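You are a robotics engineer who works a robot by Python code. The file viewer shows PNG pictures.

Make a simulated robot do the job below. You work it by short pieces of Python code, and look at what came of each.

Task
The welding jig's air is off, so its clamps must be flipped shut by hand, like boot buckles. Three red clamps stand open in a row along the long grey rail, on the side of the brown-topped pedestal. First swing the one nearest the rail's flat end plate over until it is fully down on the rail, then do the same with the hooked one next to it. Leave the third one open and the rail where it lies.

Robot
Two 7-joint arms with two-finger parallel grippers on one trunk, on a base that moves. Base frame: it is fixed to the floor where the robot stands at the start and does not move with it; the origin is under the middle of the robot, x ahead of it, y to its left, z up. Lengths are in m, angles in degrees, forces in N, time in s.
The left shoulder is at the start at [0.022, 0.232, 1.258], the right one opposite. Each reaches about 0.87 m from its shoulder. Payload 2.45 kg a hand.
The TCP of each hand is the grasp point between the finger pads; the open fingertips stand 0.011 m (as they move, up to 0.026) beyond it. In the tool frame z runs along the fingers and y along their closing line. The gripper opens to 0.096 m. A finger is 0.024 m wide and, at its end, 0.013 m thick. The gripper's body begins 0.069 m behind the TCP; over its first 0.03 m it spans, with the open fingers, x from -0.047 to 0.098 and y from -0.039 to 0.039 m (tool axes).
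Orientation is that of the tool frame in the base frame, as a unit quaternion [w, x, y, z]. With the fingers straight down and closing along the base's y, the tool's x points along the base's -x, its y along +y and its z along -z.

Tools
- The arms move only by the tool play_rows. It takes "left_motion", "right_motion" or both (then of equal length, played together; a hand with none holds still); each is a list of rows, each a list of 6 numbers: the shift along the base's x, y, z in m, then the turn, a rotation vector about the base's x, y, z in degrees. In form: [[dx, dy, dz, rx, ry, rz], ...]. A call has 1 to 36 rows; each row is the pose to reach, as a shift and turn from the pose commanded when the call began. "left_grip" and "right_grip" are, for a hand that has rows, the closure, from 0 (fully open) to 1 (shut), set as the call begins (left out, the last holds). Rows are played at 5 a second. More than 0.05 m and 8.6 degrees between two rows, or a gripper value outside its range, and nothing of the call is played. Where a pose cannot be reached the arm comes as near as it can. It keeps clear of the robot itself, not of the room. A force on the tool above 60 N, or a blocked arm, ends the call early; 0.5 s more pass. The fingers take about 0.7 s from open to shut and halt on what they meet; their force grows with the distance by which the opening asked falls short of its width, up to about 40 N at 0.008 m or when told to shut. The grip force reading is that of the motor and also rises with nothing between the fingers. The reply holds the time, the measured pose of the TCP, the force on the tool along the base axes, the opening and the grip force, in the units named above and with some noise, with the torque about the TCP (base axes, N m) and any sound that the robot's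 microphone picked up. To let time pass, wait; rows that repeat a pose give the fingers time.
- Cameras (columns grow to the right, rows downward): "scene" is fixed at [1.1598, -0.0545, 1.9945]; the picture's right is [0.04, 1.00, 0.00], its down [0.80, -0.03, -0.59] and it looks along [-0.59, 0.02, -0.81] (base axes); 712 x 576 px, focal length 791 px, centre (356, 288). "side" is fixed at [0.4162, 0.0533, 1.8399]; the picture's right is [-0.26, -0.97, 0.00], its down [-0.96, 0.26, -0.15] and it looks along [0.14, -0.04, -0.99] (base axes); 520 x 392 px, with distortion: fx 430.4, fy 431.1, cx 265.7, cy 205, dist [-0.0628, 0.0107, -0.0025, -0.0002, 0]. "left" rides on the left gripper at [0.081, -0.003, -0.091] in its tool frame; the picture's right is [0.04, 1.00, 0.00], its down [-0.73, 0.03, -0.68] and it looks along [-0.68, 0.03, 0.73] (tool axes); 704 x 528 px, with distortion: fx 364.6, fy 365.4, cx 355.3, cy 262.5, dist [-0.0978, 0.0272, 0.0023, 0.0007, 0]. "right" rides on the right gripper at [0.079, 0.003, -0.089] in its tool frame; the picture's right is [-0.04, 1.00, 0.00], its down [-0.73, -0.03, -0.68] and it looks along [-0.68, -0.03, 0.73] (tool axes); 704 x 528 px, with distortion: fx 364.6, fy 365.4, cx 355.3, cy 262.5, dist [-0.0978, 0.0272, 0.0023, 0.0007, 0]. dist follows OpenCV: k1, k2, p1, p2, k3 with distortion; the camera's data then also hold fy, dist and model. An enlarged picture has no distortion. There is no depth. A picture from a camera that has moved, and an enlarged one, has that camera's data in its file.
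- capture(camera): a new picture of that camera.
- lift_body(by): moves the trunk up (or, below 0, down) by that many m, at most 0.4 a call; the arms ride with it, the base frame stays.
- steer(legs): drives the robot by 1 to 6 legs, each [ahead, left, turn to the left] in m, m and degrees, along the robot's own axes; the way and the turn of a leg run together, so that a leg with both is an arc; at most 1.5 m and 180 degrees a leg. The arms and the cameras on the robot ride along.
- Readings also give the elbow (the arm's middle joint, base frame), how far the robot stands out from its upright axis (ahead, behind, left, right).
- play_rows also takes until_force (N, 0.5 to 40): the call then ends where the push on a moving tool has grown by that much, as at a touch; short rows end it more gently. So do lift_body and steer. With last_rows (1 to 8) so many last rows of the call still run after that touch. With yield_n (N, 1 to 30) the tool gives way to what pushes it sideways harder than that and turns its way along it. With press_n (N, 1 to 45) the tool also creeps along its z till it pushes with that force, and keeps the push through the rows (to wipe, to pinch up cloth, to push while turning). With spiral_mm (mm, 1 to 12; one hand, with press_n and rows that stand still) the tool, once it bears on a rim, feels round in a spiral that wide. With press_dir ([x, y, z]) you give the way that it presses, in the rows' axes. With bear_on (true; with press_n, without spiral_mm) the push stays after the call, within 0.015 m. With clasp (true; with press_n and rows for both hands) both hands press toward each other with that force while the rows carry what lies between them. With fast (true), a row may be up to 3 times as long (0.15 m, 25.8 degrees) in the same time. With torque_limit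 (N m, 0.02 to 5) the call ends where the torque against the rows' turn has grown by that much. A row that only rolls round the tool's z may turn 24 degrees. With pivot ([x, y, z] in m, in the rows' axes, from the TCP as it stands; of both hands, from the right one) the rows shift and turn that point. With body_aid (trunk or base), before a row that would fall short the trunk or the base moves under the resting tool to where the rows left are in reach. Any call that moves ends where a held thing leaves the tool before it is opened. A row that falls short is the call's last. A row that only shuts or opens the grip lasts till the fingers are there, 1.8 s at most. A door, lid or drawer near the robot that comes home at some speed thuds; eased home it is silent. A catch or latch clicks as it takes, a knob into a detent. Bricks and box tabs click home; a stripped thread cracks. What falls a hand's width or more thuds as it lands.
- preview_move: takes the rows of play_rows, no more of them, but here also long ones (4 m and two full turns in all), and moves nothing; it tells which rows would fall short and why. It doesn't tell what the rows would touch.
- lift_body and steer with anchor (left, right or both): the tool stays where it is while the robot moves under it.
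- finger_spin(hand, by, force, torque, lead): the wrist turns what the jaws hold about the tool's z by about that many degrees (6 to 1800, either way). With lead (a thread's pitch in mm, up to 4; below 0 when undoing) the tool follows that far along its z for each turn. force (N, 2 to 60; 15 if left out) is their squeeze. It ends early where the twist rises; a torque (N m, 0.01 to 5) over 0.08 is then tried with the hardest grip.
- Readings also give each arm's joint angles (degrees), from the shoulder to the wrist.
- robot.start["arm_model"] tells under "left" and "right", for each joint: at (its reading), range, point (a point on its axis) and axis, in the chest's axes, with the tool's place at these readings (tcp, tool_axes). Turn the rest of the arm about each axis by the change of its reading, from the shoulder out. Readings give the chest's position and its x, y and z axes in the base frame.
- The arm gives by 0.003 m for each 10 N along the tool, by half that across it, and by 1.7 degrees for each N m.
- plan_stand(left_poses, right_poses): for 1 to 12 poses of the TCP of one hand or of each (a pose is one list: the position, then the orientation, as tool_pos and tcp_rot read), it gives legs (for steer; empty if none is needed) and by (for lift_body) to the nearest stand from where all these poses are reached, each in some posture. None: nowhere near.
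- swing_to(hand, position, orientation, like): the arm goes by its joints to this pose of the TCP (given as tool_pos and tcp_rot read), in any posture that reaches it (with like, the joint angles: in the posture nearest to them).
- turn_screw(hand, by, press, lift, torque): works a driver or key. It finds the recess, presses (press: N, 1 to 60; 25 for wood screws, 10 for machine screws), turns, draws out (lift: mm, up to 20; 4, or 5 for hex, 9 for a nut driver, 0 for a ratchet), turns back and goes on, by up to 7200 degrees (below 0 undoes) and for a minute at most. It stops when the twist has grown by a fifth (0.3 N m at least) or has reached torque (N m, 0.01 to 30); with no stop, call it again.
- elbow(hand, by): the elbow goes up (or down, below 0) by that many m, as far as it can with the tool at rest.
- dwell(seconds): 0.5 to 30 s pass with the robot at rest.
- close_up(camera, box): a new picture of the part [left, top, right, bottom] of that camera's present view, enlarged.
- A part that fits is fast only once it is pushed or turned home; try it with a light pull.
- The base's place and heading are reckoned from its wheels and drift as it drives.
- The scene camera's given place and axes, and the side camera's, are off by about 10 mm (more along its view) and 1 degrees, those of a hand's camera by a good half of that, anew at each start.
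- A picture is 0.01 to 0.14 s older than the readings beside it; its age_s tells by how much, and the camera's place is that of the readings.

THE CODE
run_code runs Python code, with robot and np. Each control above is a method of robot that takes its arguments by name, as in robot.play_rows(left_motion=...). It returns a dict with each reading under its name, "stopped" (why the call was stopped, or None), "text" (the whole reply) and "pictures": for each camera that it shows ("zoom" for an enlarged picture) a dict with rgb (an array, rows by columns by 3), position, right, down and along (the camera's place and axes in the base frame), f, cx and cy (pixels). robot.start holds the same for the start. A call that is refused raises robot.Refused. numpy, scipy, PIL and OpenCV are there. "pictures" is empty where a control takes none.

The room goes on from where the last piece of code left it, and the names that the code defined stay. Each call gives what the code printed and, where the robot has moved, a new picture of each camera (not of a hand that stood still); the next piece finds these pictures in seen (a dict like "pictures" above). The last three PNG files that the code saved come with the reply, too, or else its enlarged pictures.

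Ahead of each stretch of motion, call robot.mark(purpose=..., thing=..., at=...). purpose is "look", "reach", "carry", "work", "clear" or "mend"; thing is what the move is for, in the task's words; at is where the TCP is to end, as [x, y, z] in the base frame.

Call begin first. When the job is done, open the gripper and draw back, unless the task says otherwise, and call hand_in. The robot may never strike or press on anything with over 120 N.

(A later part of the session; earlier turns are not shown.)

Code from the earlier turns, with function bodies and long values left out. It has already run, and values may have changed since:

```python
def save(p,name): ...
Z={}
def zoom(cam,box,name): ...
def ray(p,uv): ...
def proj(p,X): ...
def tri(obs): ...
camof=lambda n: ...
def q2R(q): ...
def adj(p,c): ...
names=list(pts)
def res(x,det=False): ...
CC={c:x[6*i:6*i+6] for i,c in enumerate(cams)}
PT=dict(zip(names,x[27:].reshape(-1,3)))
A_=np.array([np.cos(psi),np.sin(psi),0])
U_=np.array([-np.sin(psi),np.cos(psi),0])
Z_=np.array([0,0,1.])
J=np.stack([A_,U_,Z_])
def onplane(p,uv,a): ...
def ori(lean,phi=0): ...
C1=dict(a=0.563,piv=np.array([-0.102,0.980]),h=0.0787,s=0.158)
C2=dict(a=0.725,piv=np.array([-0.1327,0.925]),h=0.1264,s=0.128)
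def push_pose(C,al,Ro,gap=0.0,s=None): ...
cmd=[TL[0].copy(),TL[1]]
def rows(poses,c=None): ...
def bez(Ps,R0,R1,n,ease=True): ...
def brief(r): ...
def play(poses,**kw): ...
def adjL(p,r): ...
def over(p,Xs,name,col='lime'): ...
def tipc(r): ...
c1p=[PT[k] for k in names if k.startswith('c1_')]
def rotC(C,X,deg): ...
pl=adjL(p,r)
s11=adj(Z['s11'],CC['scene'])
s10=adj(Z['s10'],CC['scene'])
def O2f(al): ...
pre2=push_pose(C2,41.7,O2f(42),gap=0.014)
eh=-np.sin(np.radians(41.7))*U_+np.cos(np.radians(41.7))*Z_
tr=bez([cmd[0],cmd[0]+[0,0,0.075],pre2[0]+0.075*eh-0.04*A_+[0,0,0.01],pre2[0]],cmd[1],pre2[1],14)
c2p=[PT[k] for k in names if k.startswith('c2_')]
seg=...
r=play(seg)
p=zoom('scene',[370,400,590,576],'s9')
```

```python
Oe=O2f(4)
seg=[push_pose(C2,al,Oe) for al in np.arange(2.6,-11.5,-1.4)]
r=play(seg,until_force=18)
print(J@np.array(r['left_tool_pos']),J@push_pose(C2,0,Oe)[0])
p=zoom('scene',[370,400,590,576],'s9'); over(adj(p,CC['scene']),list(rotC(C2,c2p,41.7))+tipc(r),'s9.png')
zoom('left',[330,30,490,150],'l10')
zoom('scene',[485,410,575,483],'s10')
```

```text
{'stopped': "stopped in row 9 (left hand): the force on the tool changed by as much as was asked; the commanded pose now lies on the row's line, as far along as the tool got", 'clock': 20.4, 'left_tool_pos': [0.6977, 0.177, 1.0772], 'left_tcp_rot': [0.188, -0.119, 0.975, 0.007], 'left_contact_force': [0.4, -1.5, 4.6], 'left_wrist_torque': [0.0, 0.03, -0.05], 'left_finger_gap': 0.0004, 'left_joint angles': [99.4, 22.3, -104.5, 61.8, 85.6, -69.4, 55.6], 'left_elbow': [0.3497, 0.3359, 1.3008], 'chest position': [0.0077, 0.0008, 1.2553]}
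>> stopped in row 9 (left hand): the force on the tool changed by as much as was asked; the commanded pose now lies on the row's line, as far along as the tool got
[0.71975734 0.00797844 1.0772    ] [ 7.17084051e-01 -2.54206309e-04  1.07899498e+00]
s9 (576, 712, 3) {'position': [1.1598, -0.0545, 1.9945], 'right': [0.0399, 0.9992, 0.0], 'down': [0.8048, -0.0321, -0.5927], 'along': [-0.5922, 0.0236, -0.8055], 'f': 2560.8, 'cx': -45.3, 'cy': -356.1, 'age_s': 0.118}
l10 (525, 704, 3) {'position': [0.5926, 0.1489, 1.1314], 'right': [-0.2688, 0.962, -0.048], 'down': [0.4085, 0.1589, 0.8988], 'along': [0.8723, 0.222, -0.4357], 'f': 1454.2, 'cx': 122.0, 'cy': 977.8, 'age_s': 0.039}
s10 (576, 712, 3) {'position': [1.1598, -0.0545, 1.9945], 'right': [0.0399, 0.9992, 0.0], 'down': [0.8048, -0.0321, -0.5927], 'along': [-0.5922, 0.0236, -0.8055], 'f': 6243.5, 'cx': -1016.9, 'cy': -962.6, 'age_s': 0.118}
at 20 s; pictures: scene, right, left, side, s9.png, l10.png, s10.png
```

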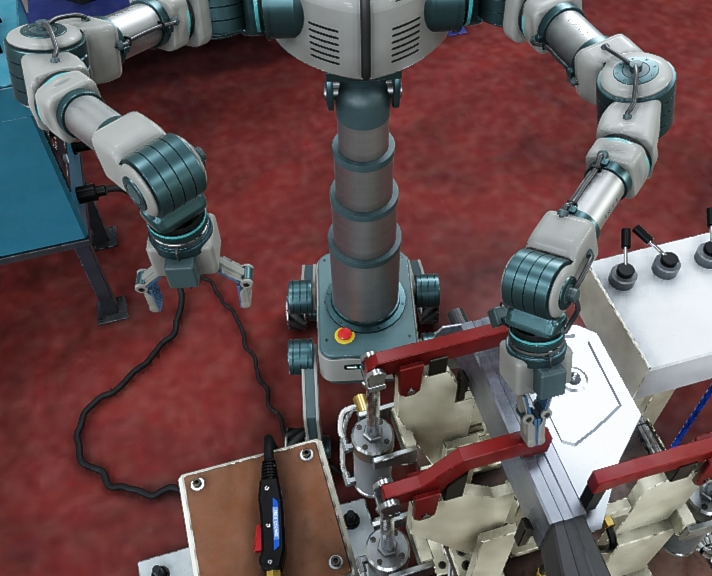

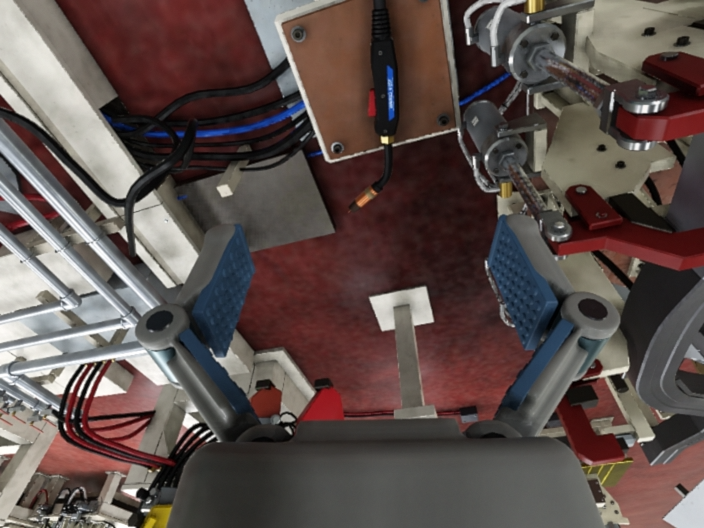

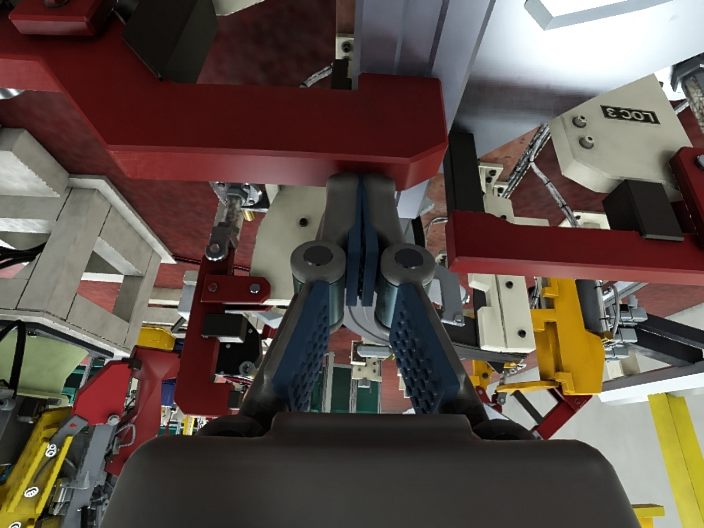

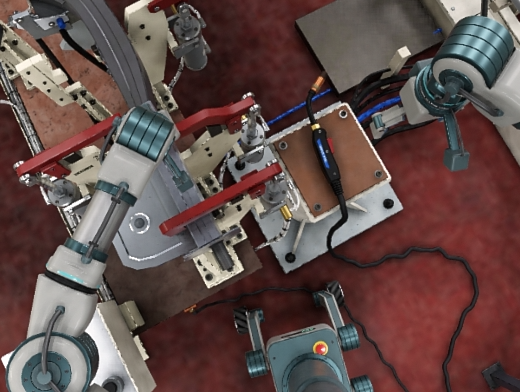

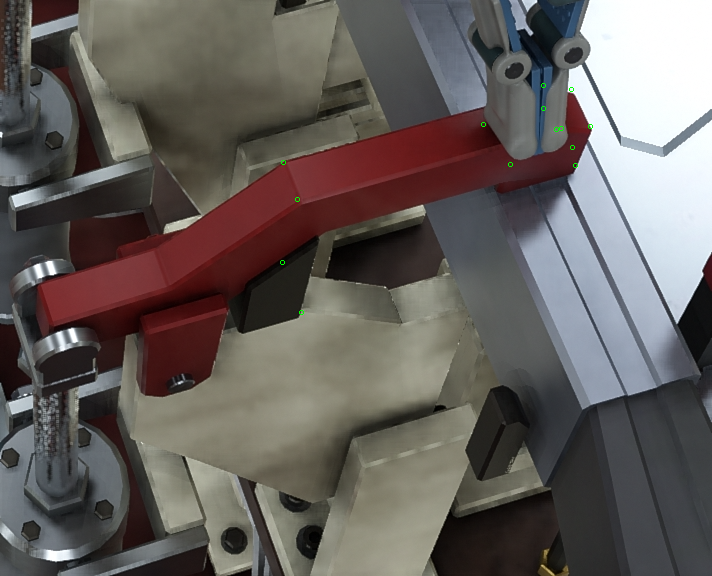

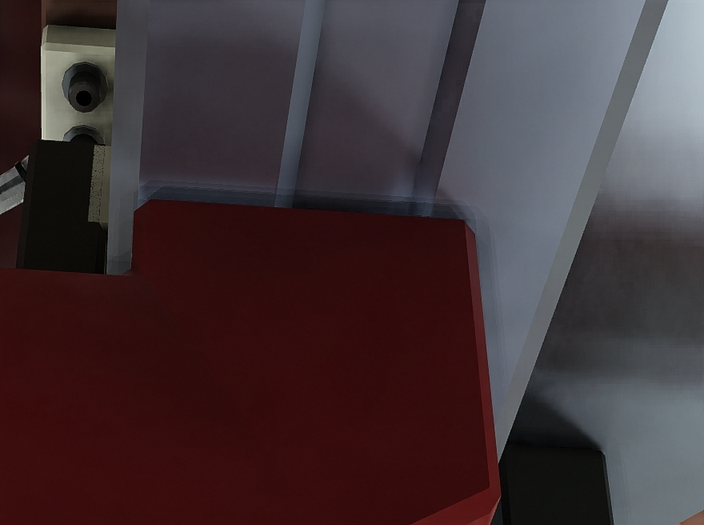

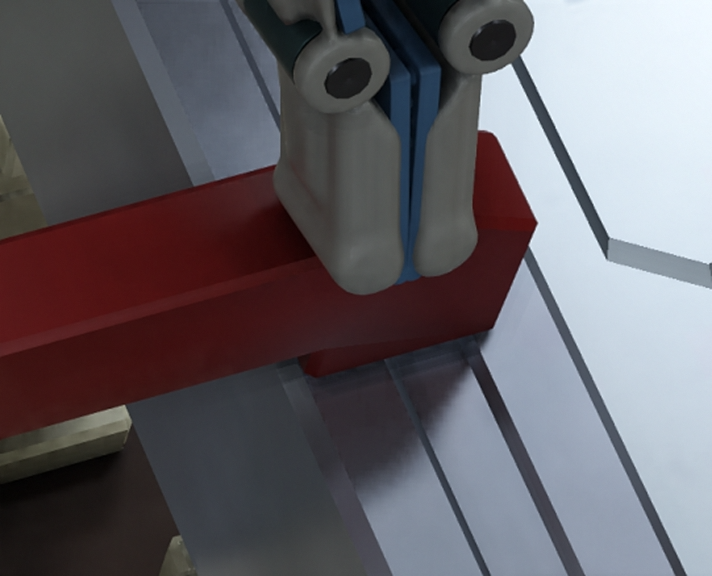

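```python
end=np.array([0.54,0.20,1.26])
ret=bez([cmd[0],cmd[0]+[-0.005,0,0.09],end+[0.06,0,-0.02],end],cmd[1],ori(14),10)
robot.mark(purpose='clear',thing='hooked red clamp',at=end.tolist())
r=play(ret,left_grip=0.0)
p=zoom('scene',[340,300,640,576],'s9'); over(adj(p,CC['scene']),list(rotC(C2,c2p,44))+list(rotC(C1,c1p,88.5))+[PT[k] for k in('cone','gus1','gus2','endpl','rail_e1','rail_e2')],'s9.png')
zoom('side',[100,0,320,200],'d9')
zoom('scene',[485,410,575,483],'s10')
```

```text
{'stopped': None, 'clock': 23.6, 'left_tool_pos': [0.5397, 0.1961, 1.2577], 'left_tcp_rot': [0.121, -0.115, 0.986, 0.015], 'left_contact_force': [-0.8, -0.1, -0.4], 'left_wrist_torque': [-0.02, 0.02, 0.01], 'left_finger_gap': 0.0962, 'left_joint angles': [120.4, 37.4, -98.3, 90.5, 100.4, -94.0, 65.1], 'left_elbow': [0.2776, 0.4164, 1.396], 'chest position': [0.008, 0.001, 1.255]}
s9 (576, 712, 3) {'position': [1.1598, -0.0545, 1.9945], 'right': [0.0399, 0.9992, 0.0], 'down': [0.8048, -0.0321, -0.5927], 'along': [-0.5922, 0.0236, -0.8055], 'f': 1651.4, 'cx': 76.3, 'cy': -25.0, 'age_s': 0.091}
d9 (392, 520, 3) {'position': [0.4162, 0.0533, 1.8399], 'right': [-0.2584, -0.966, 0.0], 'down': [-0.9552, 0.2555, -0.1497], 'along': [0.1446, -0.0387, -0.9887], 'f': 827.9, 'cx': 369.7, 'cy': 400.9, 'age_s': 0.068}
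s10 (576, 712, 3) {'position': [1.1598, -0.0545, 1.9945], 'right': [0.0399, 0.9992, 0.0], 'down': [0.8048, -0.0321, -0.5927], 'along': [-0.5922, 0.0236, -0.8055], 'f': 6243.5, 'cx': -1016.9, 'cy': -962.6, 'age_s': 0.091}
at 24 s; pictures: scene, left, side, s9.png, d9.png, s10.png
```

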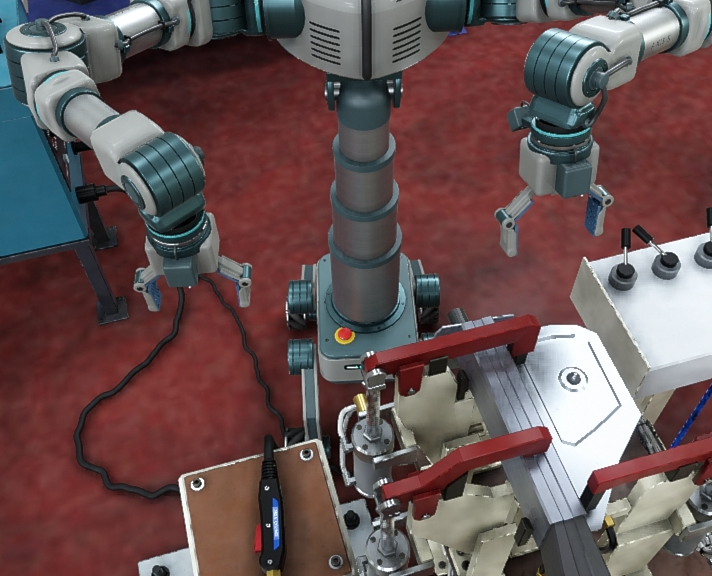

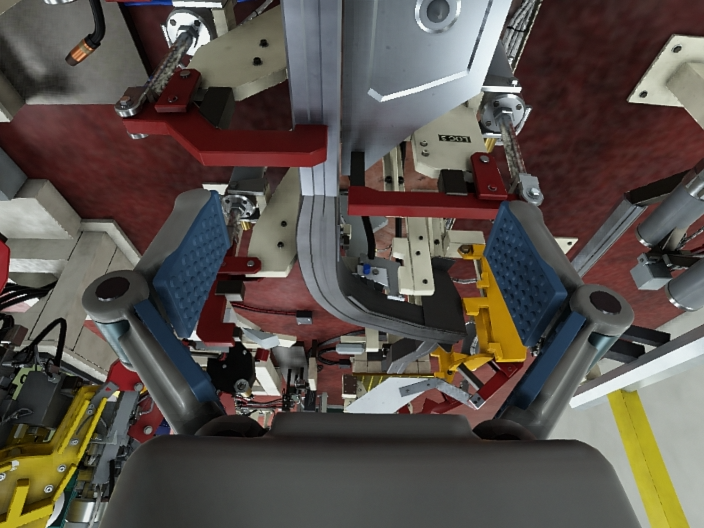

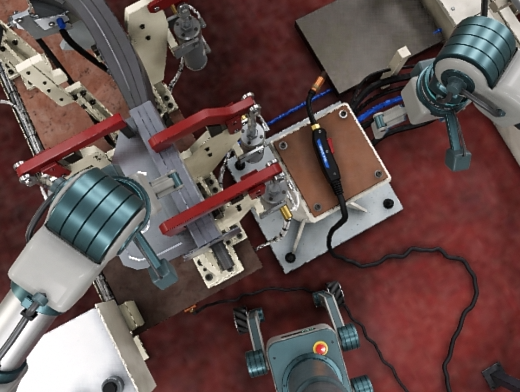

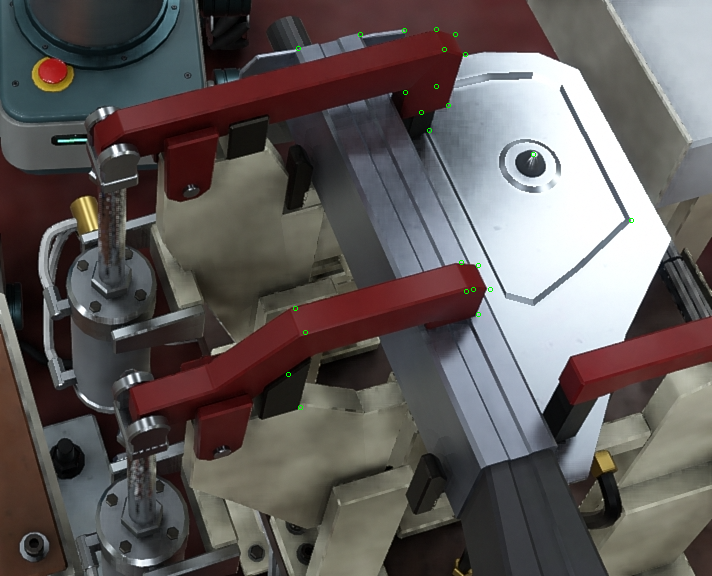

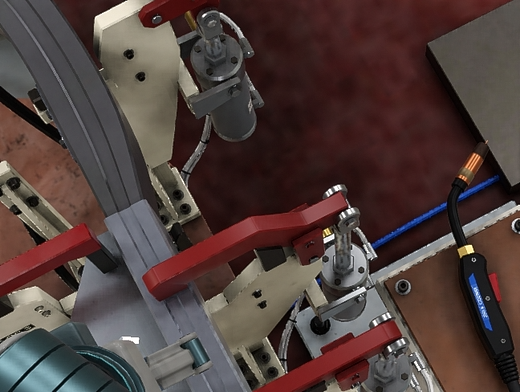

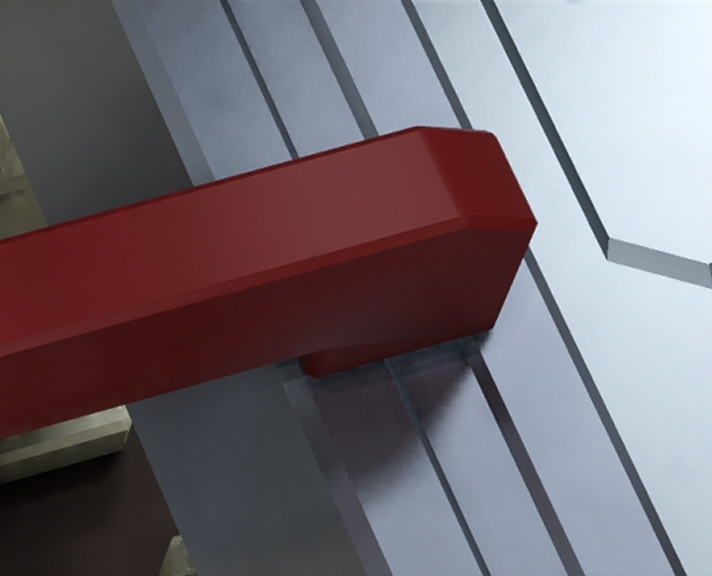

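Request:
hand_in()

```text
Handed in.
```

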